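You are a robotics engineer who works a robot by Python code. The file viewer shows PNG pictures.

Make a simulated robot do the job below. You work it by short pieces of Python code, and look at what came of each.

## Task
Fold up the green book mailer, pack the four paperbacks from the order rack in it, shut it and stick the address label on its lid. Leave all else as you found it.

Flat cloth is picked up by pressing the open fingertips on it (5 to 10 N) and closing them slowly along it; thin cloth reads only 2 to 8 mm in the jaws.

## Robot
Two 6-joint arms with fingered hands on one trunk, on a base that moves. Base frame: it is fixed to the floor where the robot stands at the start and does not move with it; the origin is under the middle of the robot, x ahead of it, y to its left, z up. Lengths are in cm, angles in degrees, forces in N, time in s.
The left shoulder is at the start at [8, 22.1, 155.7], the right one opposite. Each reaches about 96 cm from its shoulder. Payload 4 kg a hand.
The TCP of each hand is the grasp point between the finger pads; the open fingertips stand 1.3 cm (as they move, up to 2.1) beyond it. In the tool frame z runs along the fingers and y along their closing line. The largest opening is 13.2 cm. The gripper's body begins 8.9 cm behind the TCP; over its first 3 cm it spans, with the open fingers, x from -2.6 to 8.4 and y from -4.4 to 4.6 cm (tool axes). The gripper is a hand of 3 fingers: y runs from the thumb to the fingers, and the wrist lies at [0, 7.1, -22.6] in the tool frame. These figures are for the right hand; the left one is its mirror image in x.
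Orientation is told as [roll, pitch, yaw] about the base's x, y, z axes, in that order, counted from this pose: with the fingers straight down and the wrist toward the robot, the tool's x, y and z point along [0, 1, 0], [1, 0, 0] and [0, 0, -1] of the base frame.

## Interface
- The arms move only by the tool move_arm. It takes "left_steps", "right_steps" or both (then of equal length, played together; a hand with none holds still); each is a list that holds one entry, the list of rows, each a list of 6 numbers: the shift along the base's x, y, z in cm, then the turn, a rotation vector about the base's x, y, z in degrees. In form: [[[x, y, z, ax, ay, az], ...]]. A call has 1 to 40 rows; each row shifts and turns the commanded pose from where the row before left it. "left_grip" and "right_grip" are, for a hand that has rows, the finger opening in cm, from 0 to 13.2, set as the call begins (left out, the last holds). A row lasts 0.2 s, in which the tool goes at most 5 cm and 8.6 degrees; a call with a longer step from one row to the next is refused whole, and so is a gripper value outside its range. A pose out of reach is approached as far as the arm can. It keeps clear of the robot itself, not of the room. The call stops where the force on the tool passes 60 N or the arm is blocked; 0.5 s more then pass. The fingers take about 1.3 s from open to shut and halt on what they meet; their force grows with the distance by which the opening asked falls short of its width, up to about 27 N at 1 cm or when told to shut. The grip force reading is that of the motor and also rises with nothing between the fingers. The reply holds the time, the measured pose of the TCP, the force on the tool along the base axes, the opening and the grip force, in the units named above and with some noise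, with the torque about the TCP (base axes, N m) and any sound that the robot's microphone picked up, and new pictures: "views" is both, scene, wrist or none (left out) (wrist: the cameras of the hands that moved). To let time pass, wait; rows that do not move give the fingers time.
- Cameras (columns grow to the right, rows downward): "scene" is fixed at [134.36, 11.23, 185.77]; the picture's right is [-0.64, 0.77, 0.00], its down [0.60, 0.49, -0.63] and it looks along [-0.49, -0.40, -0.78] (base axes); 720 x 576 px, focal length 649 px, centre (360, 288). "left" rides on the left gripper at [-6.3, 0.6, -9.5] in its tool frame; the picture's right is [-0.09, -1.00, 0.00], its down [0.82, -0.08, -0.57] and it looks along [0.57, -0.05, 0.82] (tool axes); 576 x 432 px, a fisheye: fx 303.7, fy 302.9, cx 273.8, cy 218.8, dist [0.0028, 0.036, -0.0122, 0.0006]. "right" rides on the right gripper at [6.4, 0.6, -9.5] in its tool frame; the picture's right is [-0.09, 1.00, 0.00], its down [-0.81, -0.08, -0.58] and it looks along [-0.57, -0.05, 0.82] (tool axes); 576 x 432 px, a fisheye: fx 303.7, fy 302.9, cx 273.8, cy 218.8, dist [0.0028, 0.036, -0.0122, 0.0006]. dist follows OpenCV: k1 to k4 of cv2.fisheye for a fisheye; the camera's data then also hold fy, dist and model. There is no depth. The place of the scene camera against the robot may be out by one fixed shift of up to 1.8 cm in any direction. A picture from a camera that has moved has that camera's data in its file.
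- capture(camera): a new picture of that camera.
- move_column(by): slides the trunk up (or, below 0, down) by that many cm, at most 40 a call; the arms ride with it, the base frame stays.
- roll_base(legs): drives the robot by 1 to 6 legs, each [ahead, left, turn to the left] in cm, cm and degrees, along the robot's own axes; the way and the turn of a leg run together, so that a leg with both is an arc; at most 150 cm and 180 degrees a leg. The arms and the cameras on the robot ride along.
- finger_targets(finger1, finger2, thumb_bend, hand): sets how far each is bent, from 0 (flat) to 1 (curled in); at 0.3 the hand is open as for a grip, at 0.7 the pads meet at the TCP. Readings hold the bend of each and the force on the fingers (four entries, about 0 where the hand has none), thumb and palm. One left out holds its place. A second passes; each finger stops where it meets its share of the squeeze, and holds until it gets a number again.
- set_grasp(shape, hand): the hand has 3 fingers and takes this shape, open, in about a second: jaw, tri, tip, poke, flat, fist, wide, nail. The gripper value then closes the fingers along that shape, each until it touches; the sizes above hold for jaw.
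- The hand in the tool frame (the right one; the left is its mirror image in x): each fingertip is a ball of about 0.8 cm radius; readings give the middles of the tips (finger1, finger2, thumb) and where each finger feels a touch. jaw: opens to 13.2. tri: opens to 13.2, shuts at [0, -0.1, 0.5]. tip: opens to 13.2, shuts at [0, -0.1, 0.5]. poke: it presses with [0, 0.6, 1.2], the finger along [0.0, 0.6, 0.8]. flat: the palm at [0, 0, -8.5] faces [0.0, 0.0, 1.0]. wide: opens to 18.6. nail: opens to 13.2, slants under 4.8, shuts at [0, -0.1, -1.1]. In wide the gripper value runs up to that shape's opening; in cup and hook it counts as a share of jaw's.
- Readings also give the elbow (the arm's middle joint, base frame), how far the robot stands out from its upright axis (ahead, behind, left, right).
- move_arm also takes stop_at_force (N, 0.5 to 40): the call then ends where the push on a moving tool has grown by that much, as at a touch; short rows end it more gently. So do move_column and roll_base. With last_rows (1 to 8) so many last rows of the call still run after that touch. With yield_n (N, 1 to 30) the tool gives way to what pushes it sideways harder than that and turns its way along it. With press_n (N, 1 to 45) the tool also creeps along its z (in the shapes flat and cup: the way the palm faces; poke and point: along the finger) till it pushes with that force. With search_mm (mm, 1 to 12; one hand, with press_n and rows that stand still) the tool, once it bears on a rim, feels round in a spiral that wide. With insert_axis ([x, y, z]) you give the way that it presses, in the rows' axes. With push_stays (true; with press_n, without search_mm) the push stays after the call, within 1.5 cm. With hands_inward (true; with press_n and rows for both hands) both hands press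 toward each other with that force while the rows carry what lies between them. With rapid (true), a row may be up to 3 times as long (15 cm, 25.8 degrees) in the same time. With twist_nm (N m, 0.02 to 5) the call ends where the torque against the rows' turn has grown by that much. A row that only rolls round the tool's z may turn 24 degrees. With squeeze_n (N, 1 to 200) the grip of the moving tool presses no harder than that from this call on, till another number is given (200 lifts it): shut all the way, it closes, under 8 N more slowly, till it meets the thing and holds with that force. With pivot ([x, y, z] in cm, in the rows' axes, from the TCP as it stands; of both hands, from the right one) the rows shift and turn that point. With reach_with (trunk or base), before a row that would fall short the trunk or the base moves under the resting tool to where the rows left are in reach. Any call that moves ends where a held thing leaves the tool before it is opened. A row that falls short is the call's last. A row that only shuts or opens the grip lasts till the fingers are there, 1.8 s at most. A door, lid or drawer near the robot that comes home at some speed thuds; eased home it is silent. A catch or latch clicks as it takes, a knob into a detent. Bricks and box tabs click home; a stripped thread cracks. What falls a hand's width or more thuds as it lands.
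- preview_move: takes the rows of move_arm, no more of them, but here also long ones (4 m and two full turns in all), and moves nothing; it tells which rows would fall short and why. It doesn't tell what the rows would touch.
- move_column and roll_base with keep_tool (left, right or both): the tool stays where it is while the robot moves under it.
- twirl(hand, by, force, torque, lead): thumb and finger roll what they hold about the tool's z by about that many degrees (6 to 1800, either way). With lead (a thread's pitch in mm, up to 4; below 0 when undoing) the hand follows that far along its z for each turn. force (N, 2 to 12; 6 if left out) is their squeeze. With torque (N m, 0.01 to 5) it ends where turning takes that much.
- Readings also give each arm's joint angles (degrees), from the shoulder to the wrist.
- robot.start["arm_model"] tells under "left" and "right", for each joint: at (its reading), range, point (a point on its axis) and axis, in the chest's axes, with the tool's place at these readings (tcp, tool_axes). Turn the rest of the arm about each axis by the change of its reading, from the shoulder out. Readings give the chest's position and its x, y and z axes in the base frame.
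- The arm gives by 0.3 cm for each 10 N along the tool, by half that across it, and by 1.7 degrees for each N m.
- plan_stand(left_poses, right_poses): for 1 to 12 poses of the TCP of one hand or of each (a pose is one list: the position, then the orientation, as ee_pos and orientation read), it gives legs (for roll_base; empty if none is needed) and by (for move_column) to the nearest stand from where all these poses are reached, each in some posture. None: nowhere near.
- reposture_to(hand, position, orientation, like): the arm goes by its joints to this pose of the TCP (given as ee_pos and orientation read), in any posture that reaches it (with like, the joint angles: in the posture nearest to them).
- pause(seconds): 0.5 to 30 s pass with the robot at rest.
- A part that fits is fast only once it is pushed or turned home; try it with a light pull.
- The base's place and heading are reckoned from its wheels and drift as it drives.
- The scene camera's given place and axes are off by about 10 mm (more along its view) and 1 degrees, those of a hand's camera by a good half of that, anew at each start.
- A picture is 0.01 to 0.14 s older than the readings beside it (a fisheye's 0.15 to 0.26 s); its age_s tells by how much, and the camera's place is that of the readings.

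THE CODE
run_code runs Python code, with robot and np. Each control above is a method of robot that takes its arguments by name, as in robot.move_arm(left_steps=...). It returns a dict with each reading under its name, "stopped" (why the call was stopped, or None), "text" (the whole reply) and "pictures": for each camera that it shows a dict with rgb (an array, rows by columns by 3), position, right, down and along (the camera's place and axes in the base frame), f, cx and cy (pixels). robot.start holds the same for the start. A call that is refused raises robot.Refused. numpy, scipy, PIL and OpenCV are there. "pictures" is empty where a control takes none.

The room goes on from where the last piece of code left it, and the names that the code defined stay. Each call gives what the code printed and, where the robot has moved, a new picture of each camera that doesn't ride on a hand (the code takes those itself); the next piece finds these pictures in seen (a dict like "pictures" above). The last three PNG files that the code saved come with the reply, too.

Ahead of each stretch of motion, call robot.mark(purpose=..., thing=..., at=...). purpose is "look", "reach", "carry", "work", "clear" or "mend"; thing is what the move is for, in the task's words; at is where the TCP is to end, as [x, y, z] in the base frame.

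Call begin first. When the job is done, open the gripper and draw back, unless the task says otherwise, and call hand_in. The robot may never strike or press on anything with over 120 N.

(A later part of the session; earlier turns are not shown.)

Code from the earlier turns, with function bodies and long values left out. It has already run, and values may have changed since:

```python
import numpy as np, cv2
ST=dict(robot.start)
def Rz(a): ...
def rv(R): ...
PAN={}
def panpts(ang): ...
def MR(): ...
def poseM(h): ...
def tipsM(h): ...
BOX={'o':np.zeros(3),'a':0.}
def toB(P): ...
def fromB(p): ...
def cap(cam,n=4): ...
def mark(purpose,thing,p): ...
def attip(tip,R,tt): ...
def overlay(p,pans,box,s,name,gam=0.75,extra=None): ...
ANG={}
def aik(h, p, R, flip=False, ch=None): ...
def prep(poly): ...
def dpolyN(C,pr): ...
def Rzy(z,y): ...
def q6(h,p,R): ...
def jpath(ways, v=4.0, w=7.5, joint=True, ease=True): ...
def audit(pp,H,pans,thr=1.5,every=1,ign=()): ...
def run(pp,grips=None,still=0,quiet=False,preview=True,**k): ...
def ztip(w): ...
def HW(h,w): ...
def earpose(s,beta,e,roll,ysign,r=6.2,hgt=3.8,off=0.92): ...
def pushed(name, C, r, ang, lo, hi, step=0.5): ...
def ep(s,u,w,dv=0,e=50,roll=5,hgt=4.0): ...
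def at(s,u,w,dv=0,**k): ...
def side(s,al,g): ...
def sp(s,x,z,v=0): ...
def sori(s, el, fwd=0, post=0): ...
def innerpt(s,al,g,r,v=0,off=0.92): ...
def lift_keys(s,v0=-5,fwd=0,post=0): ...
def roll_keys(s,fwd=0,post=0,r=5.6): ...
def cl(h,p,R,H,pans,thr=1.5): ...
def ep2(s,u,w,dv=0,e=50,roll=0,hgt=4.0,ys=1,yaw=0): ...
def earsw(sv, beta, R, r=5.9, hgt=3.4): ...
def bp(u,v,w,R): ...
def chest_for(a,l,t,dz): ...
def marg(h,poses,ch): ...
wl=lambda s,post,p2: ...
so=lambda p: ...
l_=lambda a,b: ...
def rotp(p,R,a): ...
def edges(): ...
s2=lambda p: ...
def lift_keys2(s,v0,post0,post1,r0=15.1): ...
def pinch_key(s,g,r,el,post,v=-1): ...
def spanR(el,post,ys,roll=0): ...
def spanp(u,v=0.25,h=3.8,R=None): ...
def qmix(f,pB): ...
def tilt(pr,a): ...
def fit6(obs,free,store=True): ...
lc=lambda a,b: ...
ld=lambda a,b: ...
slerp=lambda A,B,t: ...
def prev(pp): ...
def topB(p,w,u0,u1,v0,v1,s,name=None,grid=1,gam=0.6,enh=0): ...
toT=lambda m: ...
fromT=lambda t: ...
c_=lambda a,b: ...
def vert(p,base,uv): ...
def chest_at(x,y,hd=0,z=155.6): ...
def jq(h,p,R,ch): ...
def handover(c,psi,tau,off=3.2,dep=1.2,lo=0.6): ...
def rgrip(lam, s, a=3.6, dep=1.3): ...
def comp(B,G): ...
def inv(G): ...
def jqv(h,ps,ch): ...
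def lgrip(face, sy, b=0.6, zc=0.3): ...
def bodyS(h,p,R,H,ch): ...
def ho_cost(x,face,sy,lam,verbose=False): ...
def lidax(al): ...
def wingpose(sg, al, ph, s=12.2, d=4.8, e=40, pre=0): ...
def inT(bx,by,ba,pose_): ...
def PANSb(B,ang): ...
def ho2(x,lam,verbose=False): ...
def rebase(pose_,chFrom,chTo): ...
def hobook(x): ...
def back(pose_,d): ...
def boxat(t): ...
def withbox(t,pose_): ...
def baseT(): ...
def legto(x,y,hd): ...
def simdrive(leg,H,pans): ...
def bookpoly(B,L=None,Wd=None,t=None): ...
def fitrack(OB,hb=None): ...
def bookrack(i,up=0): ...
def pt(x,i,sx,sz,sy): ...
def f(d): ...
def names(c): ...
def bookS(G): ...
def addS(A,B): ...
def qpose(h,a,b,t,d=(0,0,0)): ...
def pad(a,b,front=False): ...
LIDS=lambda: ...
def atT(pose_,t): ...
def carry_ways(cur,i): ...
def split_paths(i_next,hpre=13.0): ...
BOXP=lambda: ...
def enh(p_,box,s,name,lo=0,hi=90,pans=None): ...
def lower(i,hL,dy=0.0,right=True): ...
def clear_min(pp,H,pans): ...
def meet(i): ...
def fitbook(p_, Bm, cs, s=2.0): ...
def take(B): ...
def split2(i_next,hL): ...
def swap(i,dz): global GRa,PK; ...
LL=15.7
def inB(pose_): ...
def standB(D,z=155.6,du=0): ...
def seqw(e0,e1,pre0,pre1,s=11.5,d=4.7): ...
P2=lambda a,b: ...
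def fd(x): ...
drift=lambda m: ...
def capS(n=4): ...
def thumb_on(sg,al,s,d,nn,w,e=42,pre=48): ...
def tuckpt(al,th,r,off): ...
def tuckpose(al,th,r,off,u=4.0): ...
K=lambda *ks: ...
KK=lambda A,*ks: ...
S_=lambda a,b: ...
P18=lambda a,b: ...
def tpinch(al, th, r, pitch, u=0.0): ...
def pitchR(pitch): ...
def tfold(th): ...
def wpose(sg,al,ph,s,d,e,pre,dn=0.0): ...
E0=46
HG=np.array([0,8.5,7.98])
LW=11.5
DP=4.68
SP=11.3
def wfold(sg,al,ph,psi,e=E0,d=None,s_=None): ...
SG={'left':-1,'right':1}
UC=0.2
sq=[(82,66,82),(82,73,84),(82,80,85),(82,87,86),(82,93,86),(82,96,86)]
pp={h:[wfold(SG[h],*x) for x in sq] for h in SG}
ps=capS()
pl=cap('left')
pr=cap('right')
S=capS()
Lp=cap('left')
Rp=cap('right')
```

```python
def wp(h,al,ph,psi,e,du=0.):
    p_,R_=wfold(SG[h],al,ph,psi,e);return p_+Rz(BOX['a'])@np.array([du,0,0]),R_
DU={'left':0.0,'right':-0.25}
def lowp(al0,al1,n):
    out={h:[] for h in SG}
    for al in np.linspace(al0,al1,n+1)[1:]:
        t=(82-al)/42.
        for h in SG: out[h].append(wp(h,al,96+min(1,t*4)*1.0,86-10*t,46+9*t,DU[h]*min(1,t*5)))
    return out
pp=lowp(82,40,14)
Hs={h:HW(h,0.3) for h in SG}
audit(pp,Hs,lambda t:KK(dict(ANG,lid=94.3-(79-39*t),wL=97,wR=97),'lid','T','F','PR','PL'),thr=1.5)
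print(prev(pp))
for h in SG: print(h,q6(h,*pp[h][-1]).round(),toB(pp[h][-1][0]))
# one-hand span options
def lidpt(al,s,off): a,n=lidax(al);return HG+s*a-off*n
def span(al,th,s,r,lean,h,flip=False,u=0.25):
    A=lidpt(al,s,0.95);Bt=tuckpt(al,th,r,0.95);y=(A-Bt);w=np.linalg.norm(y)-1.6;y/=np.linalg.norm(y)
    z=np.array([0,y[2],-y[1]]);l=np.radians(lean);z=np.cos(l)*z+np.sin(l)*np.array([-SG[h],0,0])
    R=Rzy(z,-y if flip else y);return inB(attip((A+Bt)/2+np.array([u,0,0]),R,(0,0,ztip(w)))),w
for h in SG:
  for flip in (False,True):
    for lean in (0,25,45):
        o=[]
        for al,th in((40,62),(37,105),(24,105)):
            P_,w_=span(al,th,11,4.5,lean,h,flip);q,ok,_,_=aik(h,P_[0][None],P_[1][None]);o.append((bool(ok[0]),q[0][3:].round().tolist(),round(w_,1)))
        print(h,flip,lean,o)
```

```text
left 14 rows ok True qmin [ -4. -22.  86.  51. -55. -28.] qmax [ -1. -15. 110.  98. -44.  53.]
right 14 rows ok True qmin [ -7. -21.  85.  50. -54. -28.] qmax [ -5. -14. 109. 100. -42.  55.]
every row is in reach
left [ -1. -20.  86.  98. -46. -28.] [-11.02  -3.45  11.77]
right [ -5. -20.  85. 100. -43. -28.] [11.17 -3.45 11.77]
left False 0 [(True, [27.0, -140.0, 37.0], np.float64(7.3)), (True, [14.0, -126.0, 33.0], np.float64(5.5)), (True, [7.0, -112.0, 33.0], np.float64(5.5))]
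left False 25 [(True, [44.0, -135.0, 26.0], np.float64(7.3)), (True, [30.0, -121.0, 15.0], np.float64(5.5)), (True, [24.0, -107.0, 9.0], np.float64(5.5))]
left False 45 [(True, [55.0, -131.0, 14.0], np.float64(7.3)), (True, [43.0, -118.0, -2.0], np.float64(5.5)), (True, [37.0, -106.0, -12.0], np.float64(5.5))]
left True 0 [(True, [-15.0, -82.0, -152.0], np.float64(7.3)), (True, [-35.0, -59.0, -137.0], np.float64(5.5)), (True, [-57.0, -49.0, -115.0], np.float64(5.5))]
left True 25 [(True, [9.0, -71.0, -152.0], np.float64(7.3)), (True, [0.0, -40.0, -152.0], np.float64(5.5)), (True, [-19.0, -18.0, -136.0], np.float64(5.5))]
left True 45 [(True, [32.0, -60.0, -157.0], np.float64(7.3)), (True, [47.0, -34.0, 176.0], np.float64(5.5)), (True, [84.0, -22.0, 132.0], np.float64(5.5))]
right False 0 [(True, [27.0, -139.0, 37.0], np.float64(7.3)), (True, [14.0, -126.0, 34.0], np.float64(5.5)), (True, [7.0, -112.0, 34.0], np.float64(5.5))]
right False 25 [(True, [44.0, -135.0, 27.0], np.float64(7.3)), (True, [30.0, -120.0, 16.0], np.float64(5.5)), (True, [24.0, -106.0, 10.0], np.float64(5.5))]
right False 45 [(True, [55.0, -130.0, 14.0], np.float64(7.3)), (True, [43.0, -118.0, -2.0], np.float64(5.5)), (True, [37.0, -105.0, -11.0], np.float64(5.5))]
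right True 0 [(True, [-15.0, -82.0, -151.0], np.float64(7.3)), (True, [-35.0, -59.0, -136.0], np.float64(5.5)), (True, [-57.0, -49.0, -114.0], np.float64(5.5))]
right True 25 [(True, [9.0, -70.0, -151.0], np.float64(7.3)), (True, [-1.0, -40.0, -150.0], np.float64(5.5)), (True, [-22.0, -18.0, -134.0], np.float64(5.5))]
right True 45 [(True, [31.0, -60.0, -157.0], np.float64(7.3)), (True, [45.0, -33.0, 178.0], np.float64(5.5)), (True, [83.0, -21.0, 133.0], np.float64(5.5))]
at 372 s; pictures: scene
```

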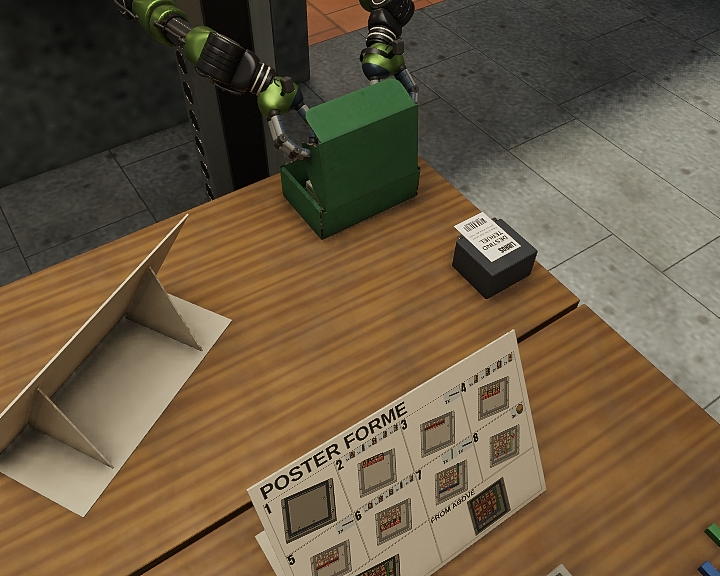

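```python
mark('work','mailer lid with its side wings',pp['right'][-1][0])
r=run({h:pp[h][:10] for h in SG},stop_at_force=12)
for h in SG: print(h,toB(poseM(h)[0]).round(2),Rz(-BOX['a'])@MR().T@np.array(ST[h+'_contact_force']))
ANG.update(lid=94.3-52,wL=97,wR=97)
S=capS();Lp=cap('left');Rp=cap('right')
overlay(S,BOXP(),(250,40,470,240),4.5,'s.png')
overlay(Lp,None,(0,0,576,432),1.8,'l.png')
overlay(Rp,None,(0,0,576,432),1.8,'r.png')
```

```text
t 375.2 stopped: None
  left M [-21.65 -12.28  14.35] F [-10.62  -5.58   2.7 ] w 0.84 gf 26.9 ff [26.8, 2.6, 0.0, 0.0, 18.5, 0.0] tips [[-22.21, -11.8, 15.52], [-22.13, -12.35, 13.17], [-20.69, -12.04, 14.21]]
  right M [-0.03 -6.2  14.23] F [9.14 0.88 5.6 ] w 0.72 gf 27.4 ff [24.8, 3.1, 0.0, 0.1, 19.5, 0.0] tips [[0.28, -5.33, 15.4], [0.62, -5.94, 13.07], [-0.83, -6.36, 14.07]]
  > left_touch: [[-1.43, 0.29, 0.57], [1.05, -0.29, 0.44], [0.09, -0.59, 0.02]]
  > right_touch: [[1.28, 0.41, 0.35], [-1.01, -0.06, 0.28], [-0.1, -0.25, 0.07]]
left [-11.12  -2.48  14.32] [-11.75  -2.43   2.7 ]
right [11.33 -2.6  14.2 ] [ 9.03 -1.67  5.6 ]
at 375 s; pictures: scene, s.png, l.png, r.png
```

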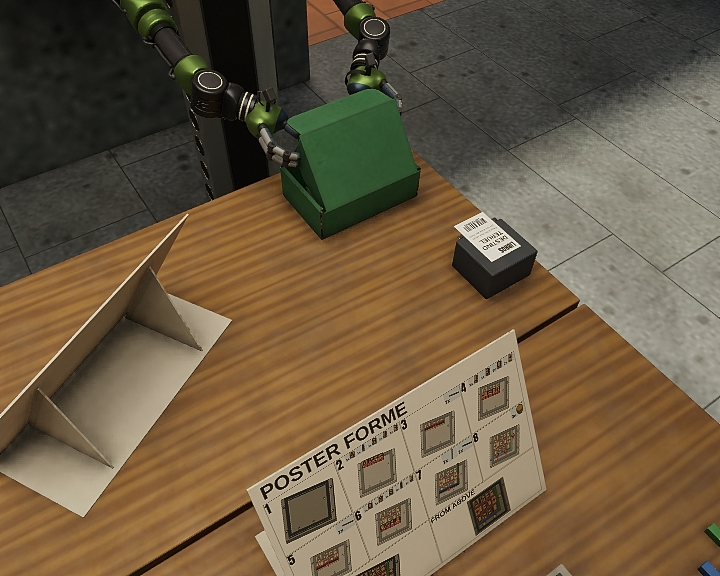

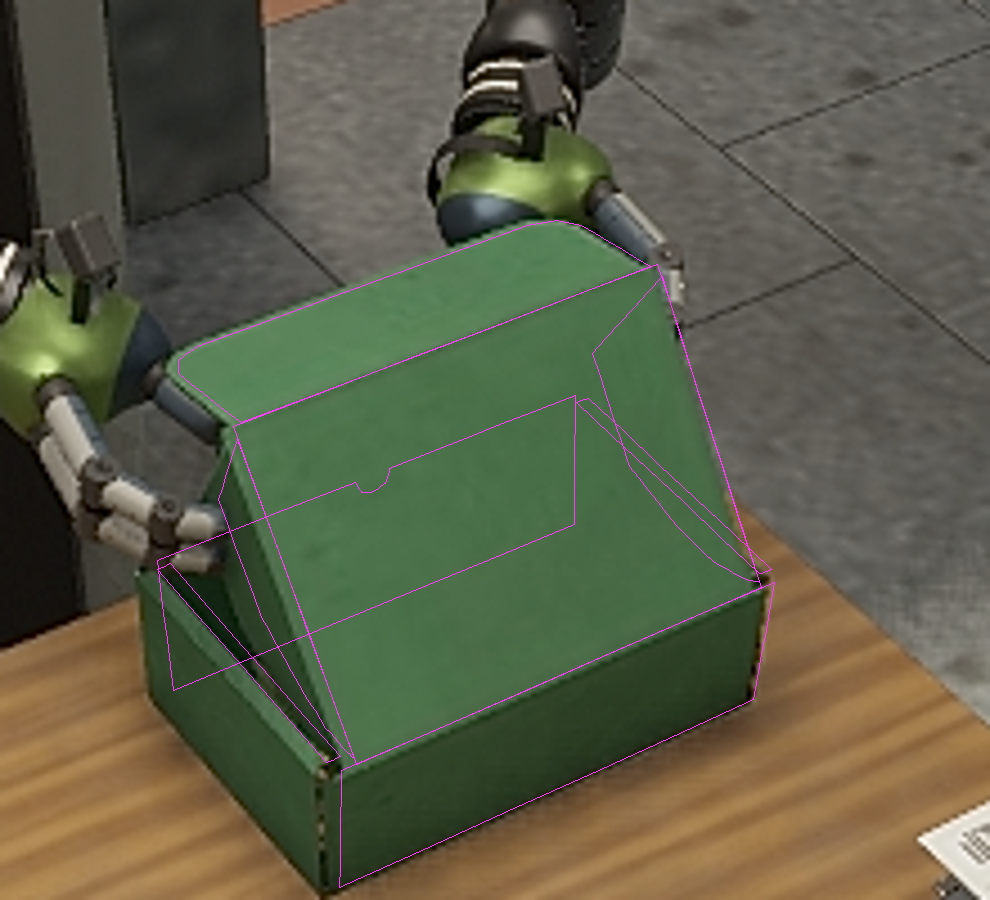

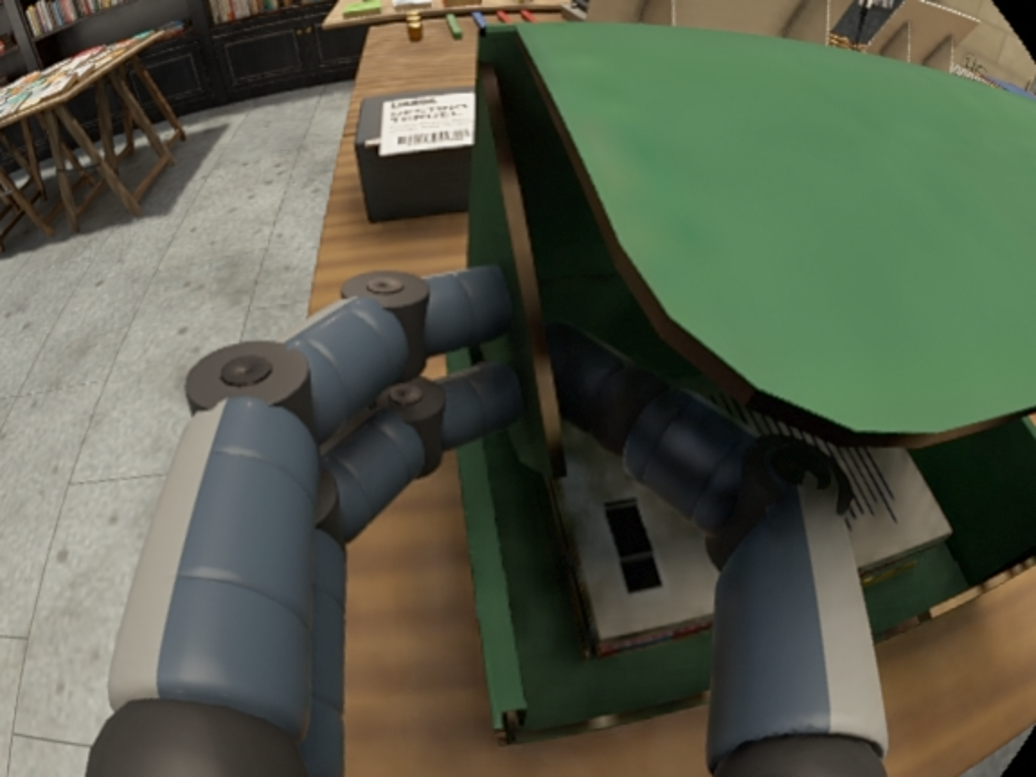

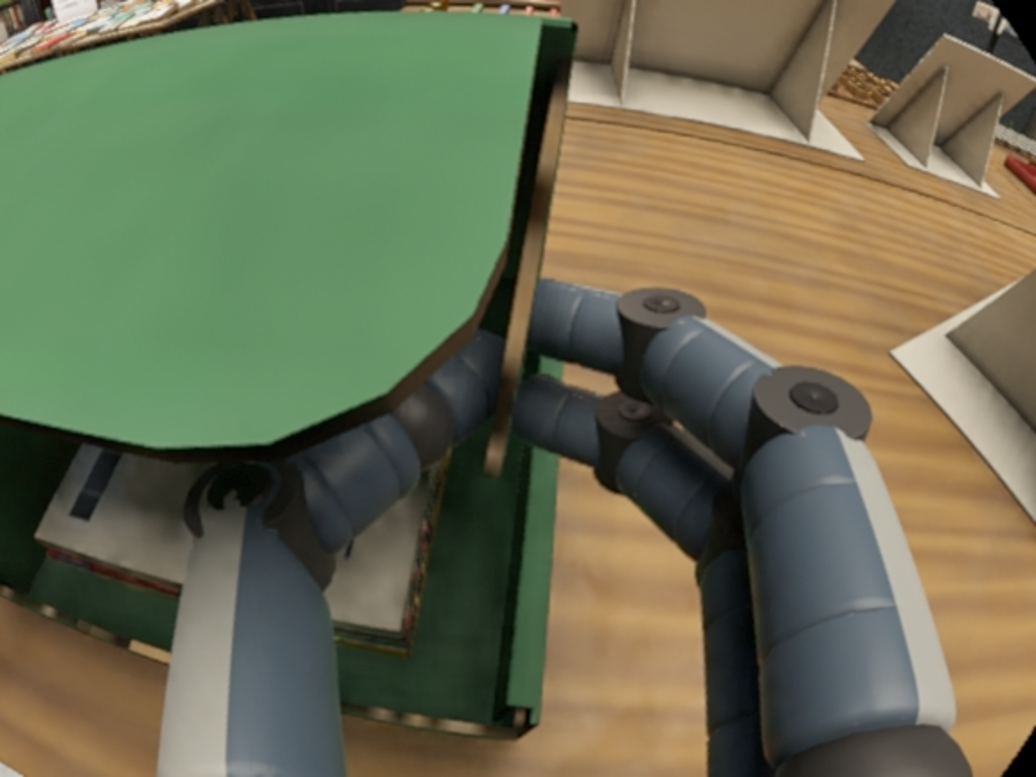

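```python
def Rhand(h,yaw,pit,roll):
    sg=SG[h];y_,p_=np.radians([yaw,pit]);z=np.array([-sg*np.sin(y_)*np.cos(p_),np.cos(y_)*np.cos(p_),-np.sin(p_)])
    o=np.array([sg*np.cos(y_),np.sin(y_),0]);t=np.cross(o,z)*sg;r_=np.radians(roll)   # t: up; roll>0 pronates (fingers go up)
    return Rzy(z,np.cos(r_)*o+np.sin(r_)*t)
H0={h:HW(h,0.0) for h in SG}
def onlid(h,al,s,u,R,depth=0.,H=None,k=23):
    H=H or H0[h];a,n=lidax(al);C=H[0]@R.T
    tip=HG+s*a+np.array([u,0,0])-n*(0.8+0.15-depth);return tip-C[k],R
def lidclr(h,al,th,P,H=None):
    H=H or H0[h];p_,R_=inB(P);C=p_+H[0]@R_.T;pn=KK(dict(ANG,lid=94.3-al,T=th),'lid','T')
    d=np.min([dpolyN(C,prep(pl)) for pl in pn.values()],0)-H[1]-0.15;return d
qs=q6('left',*back(wp('left',37,97,75,54),9));print(qs.round())
res=[]
for yaw in range(10,91,10):
  for pit in range(25,76,5):
    for roll in range(-60,91,15):
        R=Rhand('left',yaw,pit,roll);ok_=True;worst=9;worst2=9
        for al,th in((37,62),(24,105),(0,90)):
            P=onlid('left',al,12.5,-3.5,R);d=lidclr('left',al,th,P);d0=d-d[23]
            worst=min(worst,d0[[11,35]].min());worst2=min(worst2,np.delete(d0,[9,10,11,20,21,22,23,34,35,8]).min());
            if al==37: q=q6('left',*inB(P))
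        if worst>-0.05 and worst2>0.3 and q[4]>-108: res.append((np.abs(q-qs).max(),yaw,pit,roll,round(worst,2),round(worst2,2),q.round().tolist()))
res.sort()
for x in res[:25]: print(x)
```

```text
[  6. -30.  88. 103. -55. -41.]
(np.float64(61.371823623663715), 60, 25, -15, np.float64(0.71), np.float64(0.47), [6.0, 2.0, 83.0, 79.0, -103.0, 20.0])
(np.float64(66.88186673890762), 60, 30, -15, np.float64(0.7), np.float64(0.59), [4.0, 2.0, 86.0, 75.0, -103.0, 26.0])
(np.float64(70.28250137176926), 50, 30, -15, np.float64(0.83), np.float64(0.45), [3.0, -3.0, 92.0, 76.0, -92.0, 29.0])
(np.float64(72.26605100213285), 60, 35, -15, np.float64(0.68), np.float64(0.69), [3.0, 3.0, 88.0, 72.0, -103.0, 31.0])
(np.float64(76.33980987102424), 50, 35, -15, np.float64(0.83), np.float64(0.66), [2.0, -2.0, 94.0, 72.0, -92.0, 35.0])
(np.float64(77.482434551063), 60, 30, -30, np.float64(1.17), np.float64(0.31), [5.0, 2.0, 84.0, 83.0, -98.0, 36.0])
(np.float64(77.50561555408575), 60, 40, -15, np.float64(0.65), np.float64(0.78), [2.0, 3.0, 90.0, 69.0, -103.0, 36.0])
(np.float64(78.69920615229253), 30, 35, 0, np.float64(0.66), np.float64(0.31), [-6.0, -10.0, 104.0, 61.0, -73.0, 37.0])
(np.float64(79.65911000343107), 70, 35, -30, np.float64(1.01), np.float64(0.68), [4.0, 8.0, 80.0, 79.0, -108.0, 38.0])
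(np.float64(80.31957842279735), 40, 35, -15, np.float64(0.98), np.float64(0.35), [-1.0, -7.0, 99.0, 72.0, -80.0, 39.0])
(np.float64(82.23220977022521), 50, 40, -15, np.float64(0.81), np.float64(0.88), [0.0, -1.0, 96.0, 69.0, -93.0, 41.0])
(np.float64(82.57472717928215), 60, 45, -15, np.float64(0.61), np.float64(0.86), [-0.0, 4.0, 91.0, 66.0, -104.0, 41.0])
(np.float64(82.86856246823987), 60, 35, -30, np.float64(1.14), np.float64(0.52), [4.0, 2.0, 87.0, 80.0, -98.0, 42.0])
(np.float64(82.88293050775965), 50, 50, 0, np.float64(0.26), np.float64(0.35), [-4.0, 3.0, 97.0, 55.0, -102.0, 42.0])
(np.float64(84.35824173976744), 70, 40, -30, np.float64(0.97), np.float64(0.92), [3.0, 8.0, 83.0, 75.0, -107.0, 43.0])
(np.float64(84.50377560241384), 40, 45, 0, np.float64(0.47), np.float64(0.4), [-5.0, -3.0, 102.0, 57.0, -90.0, 43.0])
(np.float64(85.55862990104484), 30, 40, 0, np.float64(0.66), np.float64(0.46), [-7.0, -8.0, 105.0, 57.0, -76.0, 44.0])
(np.float64(87.02270511138332), 40, 40, -15, np.float64(0.97), np.float64(0.57), [-2.0, -6.0, 100.0, 68.0, -82.0, 46.0])
(np.float64(87.44403462096764), 60, 50, -15, np.float64(0.57), np.float64(0.93), [-2.0, 6.0, 92.0, 62.0, -105.0, 46.0])
(np.float64(87.6982029630779), 50, 55, 0, np.float64(0.22), np.float64(0.44), [-6.0, 5.0, 97.0, 53.0, -105.0, 46.0])
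(np.float64(87.91238321705295), 50, 45, -15, np.float64(0.78), np.float64(0.99), [-1.0, -0.0, 97.0, 65.0, -94.0, 47.0])
(np.float64(88.15773304106303), 60, 40, -30, np.float64(1.11), np.float64(0.74), [3.0, 2.0, 89.0, 76.0, -97.0, 47.0])
(np.float64(88.92020555853263), 70, 45, -30, np.float64(0.91), np.float64(1.15), [2.0, 8.0, 85.0, 72.0, -107.0, 48.0])
(np.float64(90.02172349788006), 40, 50, 0, np.float64(0.44), np.float64(0.53), [-6.0, -1.0, 102.0, 54.0, -93.0, 49.0])
(np.float64(91.05480209575458), 70, 35, -45, np.float64(1.37), np.float64(0.38), [5.0, 6.0, 79.0, 85.0, -101.0, 50.0])
at 375 s; pictures: none, as the robot has not moved
```

```python
AL=37
pa={h:[] for h in SG}
for al in np.linspace(52,AL,6)[1:]:
    t=(52-al)/(52-AL)
    for h in SG: pa[h].append(wp(h,al,97-0.5*t,78.9-3.4*t,52.4+1.6*t,{'left':-0.06*t,'right':-0.25}[h]))
audit(pa,Hs,lambda t:KK(dict(ANG,lid=94.3-(49-12*t),wL=97,wR=97),'lid','T','F','PR','PL'),thr=1.5);print(prev(pa))
RLh=Rhand('left',45,45,-15)
PLh=lambda al,d=0.,s=12.5,u=-3.2:inB(onlid('left',al,s,u,RLh,d))
print(toB(PLh(AL)[0]),toB(pa['left'][-1][0]))
_pose=poseM
def fake(d):
    global poseM
    poseM=lambda h:d[h] if h in d else _pose(h)
def unfake():
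    global poseM
    poseM=_pose
Bv=lambda *x:Rz(BOX['a'])@np.array(x,float)
p0=pa['left'][-1];p3=PLh(AL,-0.15)
ways=[(p0[0]+Bv(-1.0,-4.0,0.1),p0[1]),(fromB((-15.5,-12.2,13.0)),slerp(p0[1],p3[1],0.1)),(fromB((-14.5,-11.5,19.0)),slerp(p0[1],p3[1],0.45)),(fromB((-8,-5,21.0)),slerp(p0[1],p3[1],0.88)),(p3[0]+Bv(-0.3,0.3,1.5),p3[1]),p3]
fake({h:pa[h][-1] for h in SG})
pb=jpath({'left':ways},v=[2.2,3.5,4,4,3,1.0],w=8)
A37=dict(ANG,lid=94.3-AL,wL=89,wR=97)
audit(pb,{'left':lambda t:HW('left',3.0 if t<0.3 else 1.0),'right':Hs['right']},KK(A37,'lid','T','F','PL','wL'),thr=1.6)
unfake()
```

```text
left 5 rows ok True qmin [ -2. -21.  80.  87. -48. -38.] qmax [ -0. -19.  94. 104. -44.  -8.]
right 5 rows ok True qmin [ -6. -21.  80.  88. -46. -38.] qmax [ -5. -18.  93. 106. -42.  -8.]
  4  L{'F': 1.3, 'PL': 1.1} R{'F': 1.3, 'PR': 1.1}
every row is in reach
[-2.44 -0.8  17.58] [-11.12  -3.63  11.13]
left 16 rows ok True qmin [ -3. -31.  81.  64. -93. -39.] qmax [ 23.  -2. 115. 104. -49.  52.]
  0  L{'F': 0.9, 'PL': 1.3, 'wL': 0.8}
  1  L{'F': 1.3, 'wL': 1.3}
  9  L{'T': 1.3}
  10  L{'lid': 1.4, 'T': 1.3}
  14  L{'lid': 0.9}
  15  L{'lid': 0.4, 'T': 1.3}
at 375 s; pictures: scene
```

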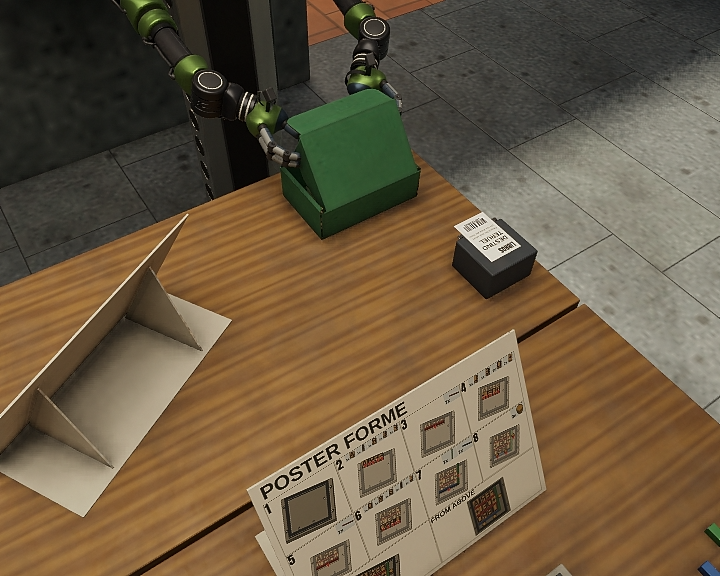

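```python
FB=lambda h:(Rz(-BOX['a'])@MR().T@np.array(ST[h+'_contact_force'])).round(1)
def touchB(h):
    P,R=poseM(h);t=ST.get(h+'_touch')
    return [toB(P+R@np.array(x)).round(2).tolist() for x in t if x is not None and len(x)==3] if t else None
for h in SG: print(h,touchB(h))
pa={h:[] for h in SG}
for al,ph in zip((49,46,43,40,38,37),(97,97,96.5,95,93,91.5)):
    t=(52-al)/(52-AL)
    for h in SG: pa[h].append(wp(h,al,ph,78.9-3.4*t,52.4+1.6*t,{'left':-0.06*t,'right':-0.25}[h]))
mark('work','mailer lid with its side wings',pa['right'][-1][0])
r=run(pa,stop_at_force=14)
for h in SG: print(h,toB(poseM(h)[0]).round(2),FB(h),touchB(h))
ANG.update(lid=94.3-AL,wL=92,wR=92)
S=capS();Lp=cap('left');Rp=cap('right')
overlay(S,BOXP(),(250,40,470,240),4.5,'s.png')
overlay(Lp,None,(0,0,576,432),1.8,'l.png')
overlay(Rp,None,(0,0,576,432),1.8,'r.png')
```

```text
left [[-11.12, -1.56, 15.59], [-10.95, -2.34, 13.17], [-10.55, -2.57, 14.16]]
right [[11.51, -1.9, 15.39], [11.4, -2.58, 13.16], [11.1, -2.59, 14.06]]
t 377.2 stopped: None
  left M [-21.59 -13.57  10.97] F [-7.31 -3.15  3.4 ] w 0.87 gf 27.0 ff [24.5, 2.7, 0.0, 0.1, 18.8, 0.0] tips [[-22.0, -13.32, 12.27], [-22.28, -13.36, 9.88], [-20.64, -13.34, 10.78]]
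  right M [ 0.57 -7.13 10.82] F [7.78 0.55 3.1 ] w 0.71 gf 26.9 ff [24.9, 2.3, 0.0, 0.0, 19.4, 0.0] tips [[1.06, -6.56, 12.1], [1.19, -6.57, 9.75], [-0.22, -7.29, 10.63]]
  > left_touch: [[-1.33, 0.34, 0.53], [0.98, -0.22, 0.49], [0.11, -0.35, -0.05]]
  > right_touch: [[1.29, 0.45, 0.47], [-1.0, -0.05, 0.39], [-0.09, -0.19, 0.11]]
left [-11.42  -3.74  10.94] [-7.9 -1.   3.4] [[-11.4, -3.15, 12.29], [-11.34, -3.29, 9.92], [-11.11, -3.84, 10.77]]
right [11.66 -3.66 10.79] [ 7.6 -1.6  3.1] [[11.75, -3.12, 12.13], [11.76, -3.29, 9.79], [11.47, -3.58, 10.66]]
at 377 s; pictures: scene, s.png, l.png, r.png
```

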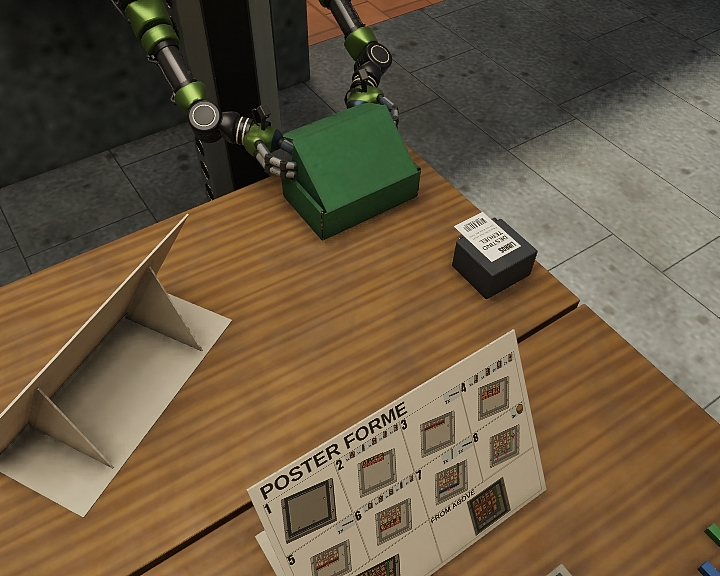

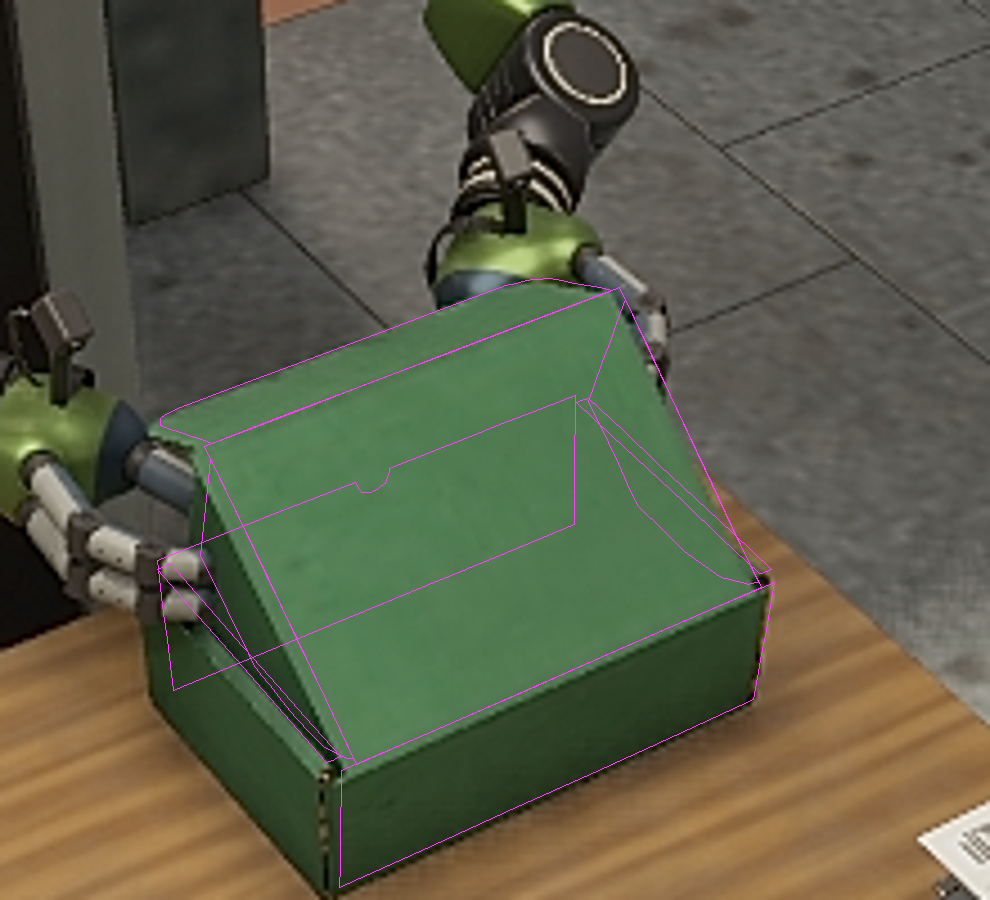

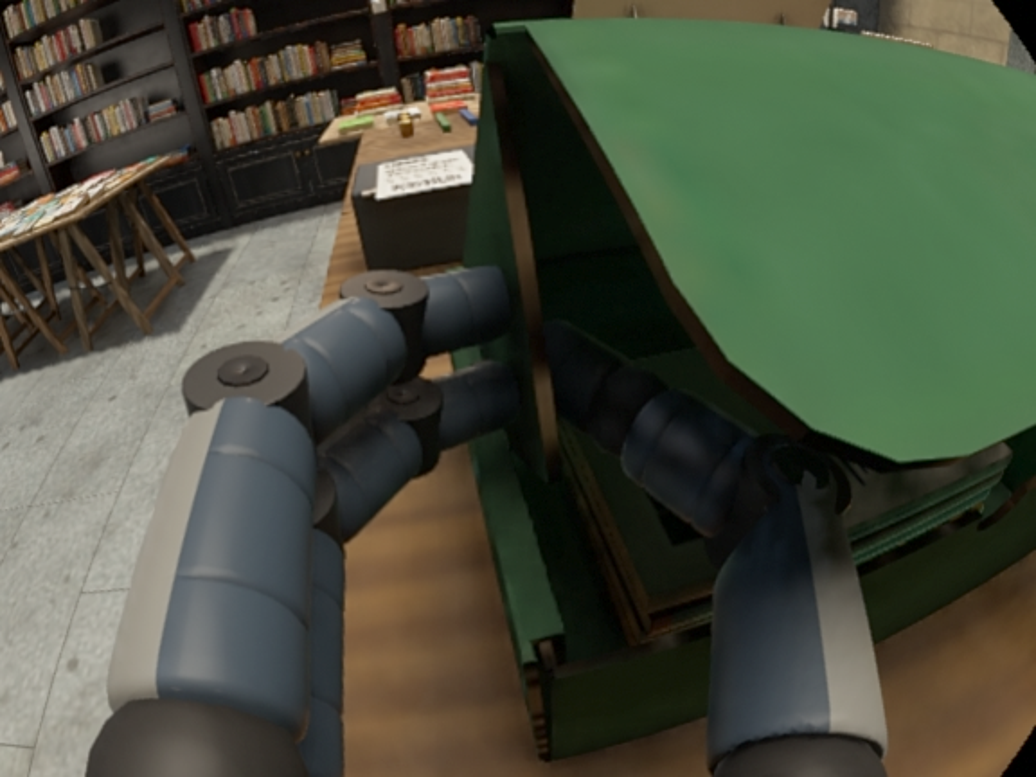

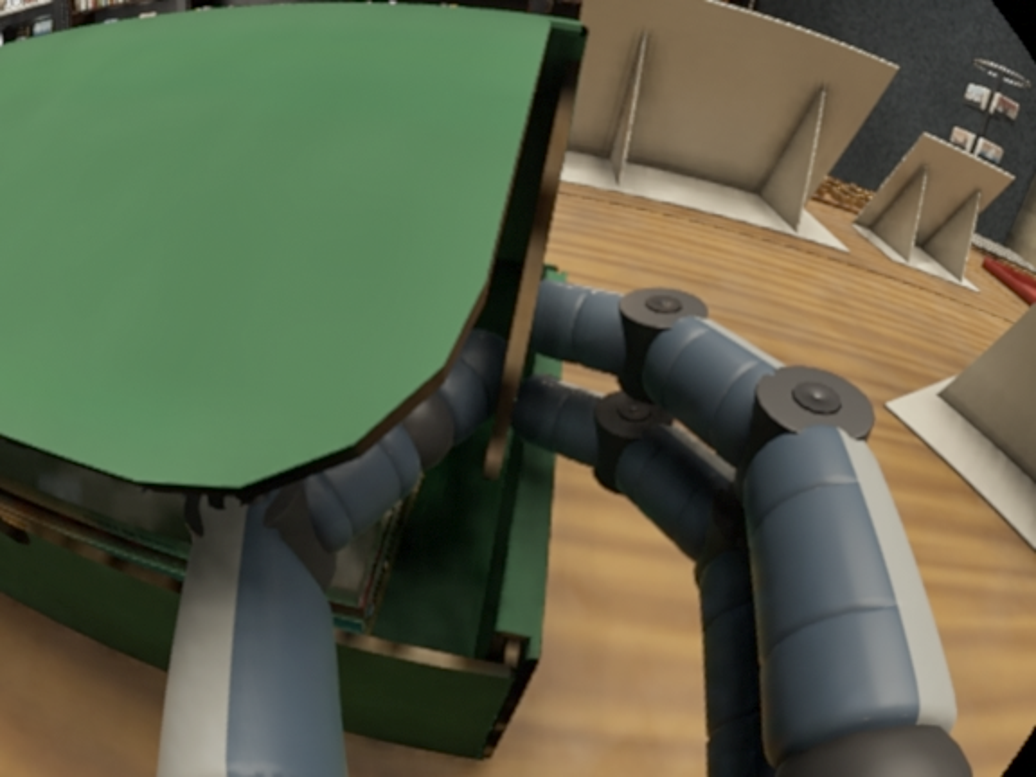

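```python
AL=36.2;ANG.update(lid=94.3-AL)
HLo=HW('left',2.6)
PLh=lambda al,d=0.,s=12.0,u=-3.0:inB(onlid('left',al,s,u,RLh,d,HLo))
for al,th in((36,62),(24,105),(0,90)):
    d=lidclr('left',al,th,onlid('left',al,12.0,-3.0,RLh,0,HLo),HLo);print(al,d[[11,23,35]].round(2),np.sort(d)[:6].round(2),np.argsort(d)[:6])
p0=poseM('left');p3=PLh(AL,-0.1);pr=poseM('right')
st=[(p0[0]+Bv(-0.2,0,0.05),p0[1]),(p0[0]+Bv(-0.35,0,0.15),p0[1])]
ways=[(p0[0]+Bv(-1.2,-4.0,0.5),p0[1]),(fromB((-15.5,-12.2,13.0)),slerp(p0[1],p3[1],0.1)),(fromB((-14.5,-11.5,19.0)),slerp(p0[1],p3[1],0.45)),(fromB((-8,-5,21.0)),slerp(p0[1],p3[1],0.88)),(p3[0]+Bv(-0.3,0.3,1.5),p3[1]),p3]
fake({'left':st[-1]});pb=jpath({'left':ways},v=[2.2,3.5,4,4,3,1.0],w=8);unfake()
pb['left']=st+pb['left']
pb['right']=[(pr[0]+Bv(0.2,0,0),pr[1])]+[(pr[0]+Bv(0.38,0,0),pr[1])]*(len(pb['left'])-1)
A37=dict(ANG,lid=94.3-AL,wL=89,wR=89)
audit(pb,{'left':HLo,'right':Hs['right']},KK(A37,'lid','T','F','PL','wL'),thr=1.2);print(prev(pb))
```

```text
36 [2.39 0.13 0.56] [0.13 0.47 0.56 0.74 0.76 0.81] [23 22 35 34 20 21]
24 [2.27 0.13 1.03] [0.13 0.54 0.9  0.95 1.03 1.36] [23 22 20 21 35 19]
0 [1.75 0.13 1.82] [0.13 0.62 1.05 1.1  1.72 1.75] [23 22 20 21 19 11]
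left 18 rows ok True qmin [ -5. -31.  81.  64. -93. -37.] qmax [ 23.  -2. 115. 102. -50.  52.]
right 18 rows ok True qmin [ -3. -18.  80. 104. -48. -38.] qmax [ -2. -18.  80. 104. -47. -38.]
  0  L{'F': 1.1, 'wL': 1.0} R{'F': 0.9}
  1  L{'F': 1.2, 'wL': 0.9} R{'F': 0.9}
  2  L{'F': 1.0, 'wL': 0.8} R{'F': 0.9}
  3  L{'wL': 0.8} R{'F': 0.9}
  4  R{'F': 0.9}
  5  R{'F': 0.9}
  6  R{'F': 0.9}
  7  R{'F': 0.9}
  8  R{'F': 0.9}
  9  R{'F': 0.9}
  10  R{'F': 0.9}
  11  R{'F': 0.9}
  12  R{'F': 0.9}
  13  R{'F': 0.9}
  14  R{'F': 0.9}
  15  R{'F': 0.9}
  16  L{'lid': 0.7} R{'F': 0.9}
  17  L{'lid': 0.3, 'T': 0.9} R{'F': 0.9}
left hand would fall short: row 6, 7, 8, 9 (row 6: the arm would meet the robot's body; short by 1.4 cm and 1.0 degrees; another posture of the arm reaches the last pose; with reach_with the robot looks for a place from which the rows are in reach)
at 377 s; pictures: scene
```

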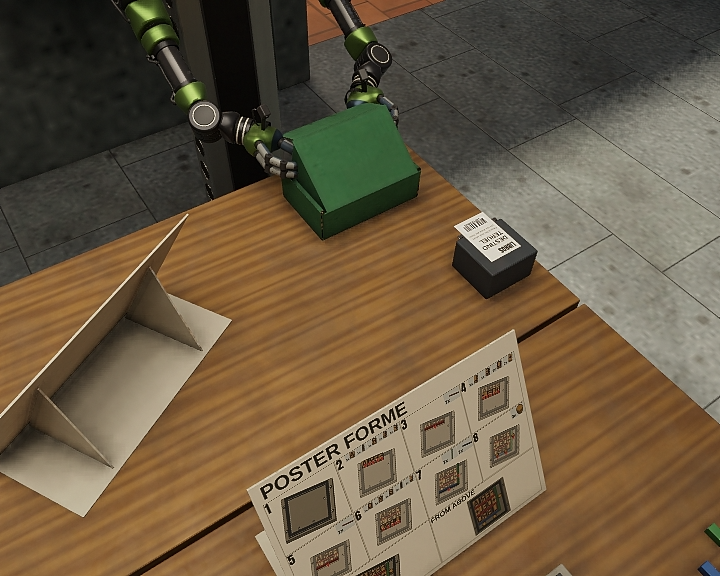

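```python
ways=[(p0[0]+Bv(-1.3,-3.8,0.5),p0[1]),(fromB((-18.2,-8.6,12.6)),slerp(p0[1],p3[1],0.12)),(fromB((-17.5,-7.5,19.0)),slerp(p0[1],p3[1],0.5)),(fromB((-9,-3.5,21.3)),slerp(p0[1],p3[1],0.9)),(p3[0]+Bv(-0.3,0.3,1.5),p3[1]),p3]
fake({'left':st[-1]});pb=jpath({'left':ways},v=[2.2,3.5,4,4,3,1.0],w=8);unfake()
pb['left']=st+pb['left']
audit(pb,{'left':HLo,'right':Hs['right']},KK(A37,'lid','T','F','PL','wL'),thr=1.2);print(prev(pb))
HRo=HW('right',2.6)
def ontuck(al,th,r,u,R,d=0.,H=None,k=23):
    H=H or H0['right'];C=H[0]@R.T;return inB((tuckpt(al,th,r,0.95-d)+np.array([u,0,0])-C[k],R))
q0=poseM('right')
for yaw in (15,30,40):
    P1=ontuck(36,62,5,0.5,Rhand('right',yaw,25,0));P2=ontuck(34,105,5,0.5,Rhand('right',yaw,14,0));P3=ontuck(24,105,5,0.5,Rhand('right',yaw,6,0))
    wy=[(q0[0]+Bv(1.3,-3.8,0.5),q0[1]),(fromB((18.2,-8.6,12.6)),slerp(q0[1],P1[1],0.2)),(fromB((16,-9,18.5)),slerp(q0[1],P1[1],0.6)),(P1[0]+Bv(3,-0.5,2),P1[1]),P1,P2,P3,(P3[0]+Bv(2,-3,1),P3[1])]
    pq=jpath({'right':wy});print(yaw,[toB(x[0]).round(1) for x in(P1,P2,P3)],[q6('right',*x).round() for x in(P1,P2,P3)],len(pq['right']),prev(pq))
```

```text
left 19 rows ok True qmin [ -5. -25.  81.  64. -96. -37.] qmax [ 27.  -2. 111. 102. -50.  52.]
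  0  L{'F': 1.1, 'wL': 1.0}
  1  L{'F': 1.2, 'wL': 0.9}
  2  L{'F': 1.0, 'wL': 0.9}
  3  L{'F': 0.8, 'wL': 0.9}
  4  L{'wL': 1.1}
  17  L{'lid': 0.7}
  18  L{'lid': 0.3, 'T': 0.9}
every row is in reach
15 [array([-0.3, -9.3, 17.2]), array([-0.2, -7.4, 13.6]), array([-0.2, -8.1, 10.8])] [array([-32., -25., 109.,  60., -29.,  40.]), array([-30., -21.,  93., 102., -26.,  -9.]), array([-32., -18.,  80., 131., -33., -44.])] 15 right hand would fall short: row 4 (row 4: the arm would meet the robot's body; short by 1.7 cm and 5.0 degrees; another posture of the arm reaches the last pose; with reach_with the robot looks for a place from which the rows are in reach)
30 [array([-0.2, -9.5, 17.2]), array([-0.1, -7.6, 13.6]), array([-0. , -8.3, 10.8])] [array([-18., -23., 108.,  70., -56.,  24.]), array([-15., -19.,  92.,  89., -55.,  -4.]), array([-15., -16.,  78., 103., -57., -26.])] 15 right hand would fall short: row 5, 6 (row 5: the arm would meet the robot's body; short by 3.7 cm and 6.0 degrees; another posture of the arm reaches the last pose; with reach_with the robot looks for a place from which the rows are in reach)
40 [array([-0.1, -9.6, 17.2]), array([ 0. , -7.7, 13.6]), array([ 0.1, -8.4, 10.8])] [array([-11., -20., 105.,  71., -72.,  19.]), array([ -8., -15.,  89.,  84., -71.,  -4.]), array([ -7., -13.,  76.,  93., -73., -23.])] 15 every row is in reach
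at 377 s; pictures: scene
```

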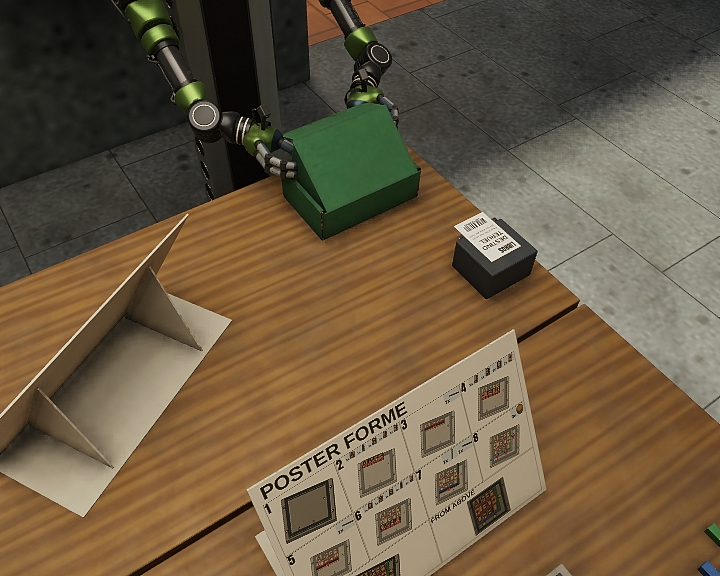

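```python
pb['right']=[(pr[0]+Bv(0.2,0,0),pr[1])]+[(pr[0]+Bv(0.38,0,0),pr[1])]*(len(pb['left'])-1)
mark('reach','top of the mailer lid',p3[0])
r=run(pb,{'left':2.6})
for h in SG: print(h,toB(poseM(h)[0]).round(2),FB(h),touchB(h))
ANG.update(wL=89,wR=90)
S=capS();Lp=cap('left');Rp=cap('right')
overlay(S,BOXP(),(250,40,470,240),4.5,'s.png')
overlay(Lp,BOXP(),(0,0,576,432),1.8,'l.png')
overlay(Rp,BOXP(),(0,0,576,432),1.8,'r.png')
```

```text
t 381.4 stopped: None
  left M [-12.29  -7.96  17.24] F [-0.09  0.3  -1.1 ] w 2.73 gf 0.1 ff [0.0, 0.3, 0.0, 0.0, 0.0, 0.1] tips [[-13.91, -6.02, 17.33], [-14.1, -7.83, 15.69], [-10.22, -8.36, 17.39]]
  right M [ 0.54 -6.88 10.83] F [ 0.65 -0.4   2.2 ] w 0.69 gf 26.6 ff [22.1, 1.9, 0.0, 0.1, 22.6, 0.0] tips [[0.94, -6.47, 12.23], [1.16, -6.31, 9.76], [-0.25, -7.04, 10.64]]
  > right_touch: [[1.39, 0.34, 0.29], [-0.99, -0.06, 0.37], [-0.11, -0.27, 0.28]]
left [-0.94 -0.91 17.21] [-0.   0.3 -1.1] [[-0.53, 0.42, 17.68], [-0.82, -1.45, 16.24], [-0.72, -1.21, 17.24]]
right [11.7  -3.41 10.8 ] [ 0.5 -0.6  2.2] [[11.69, -3.06, 12.22], [11.79, -3.06, 9.81], [11.41, -3.18, 10.63]]
at 381 s; pictures: scene, s.png, l.png, r.png
```

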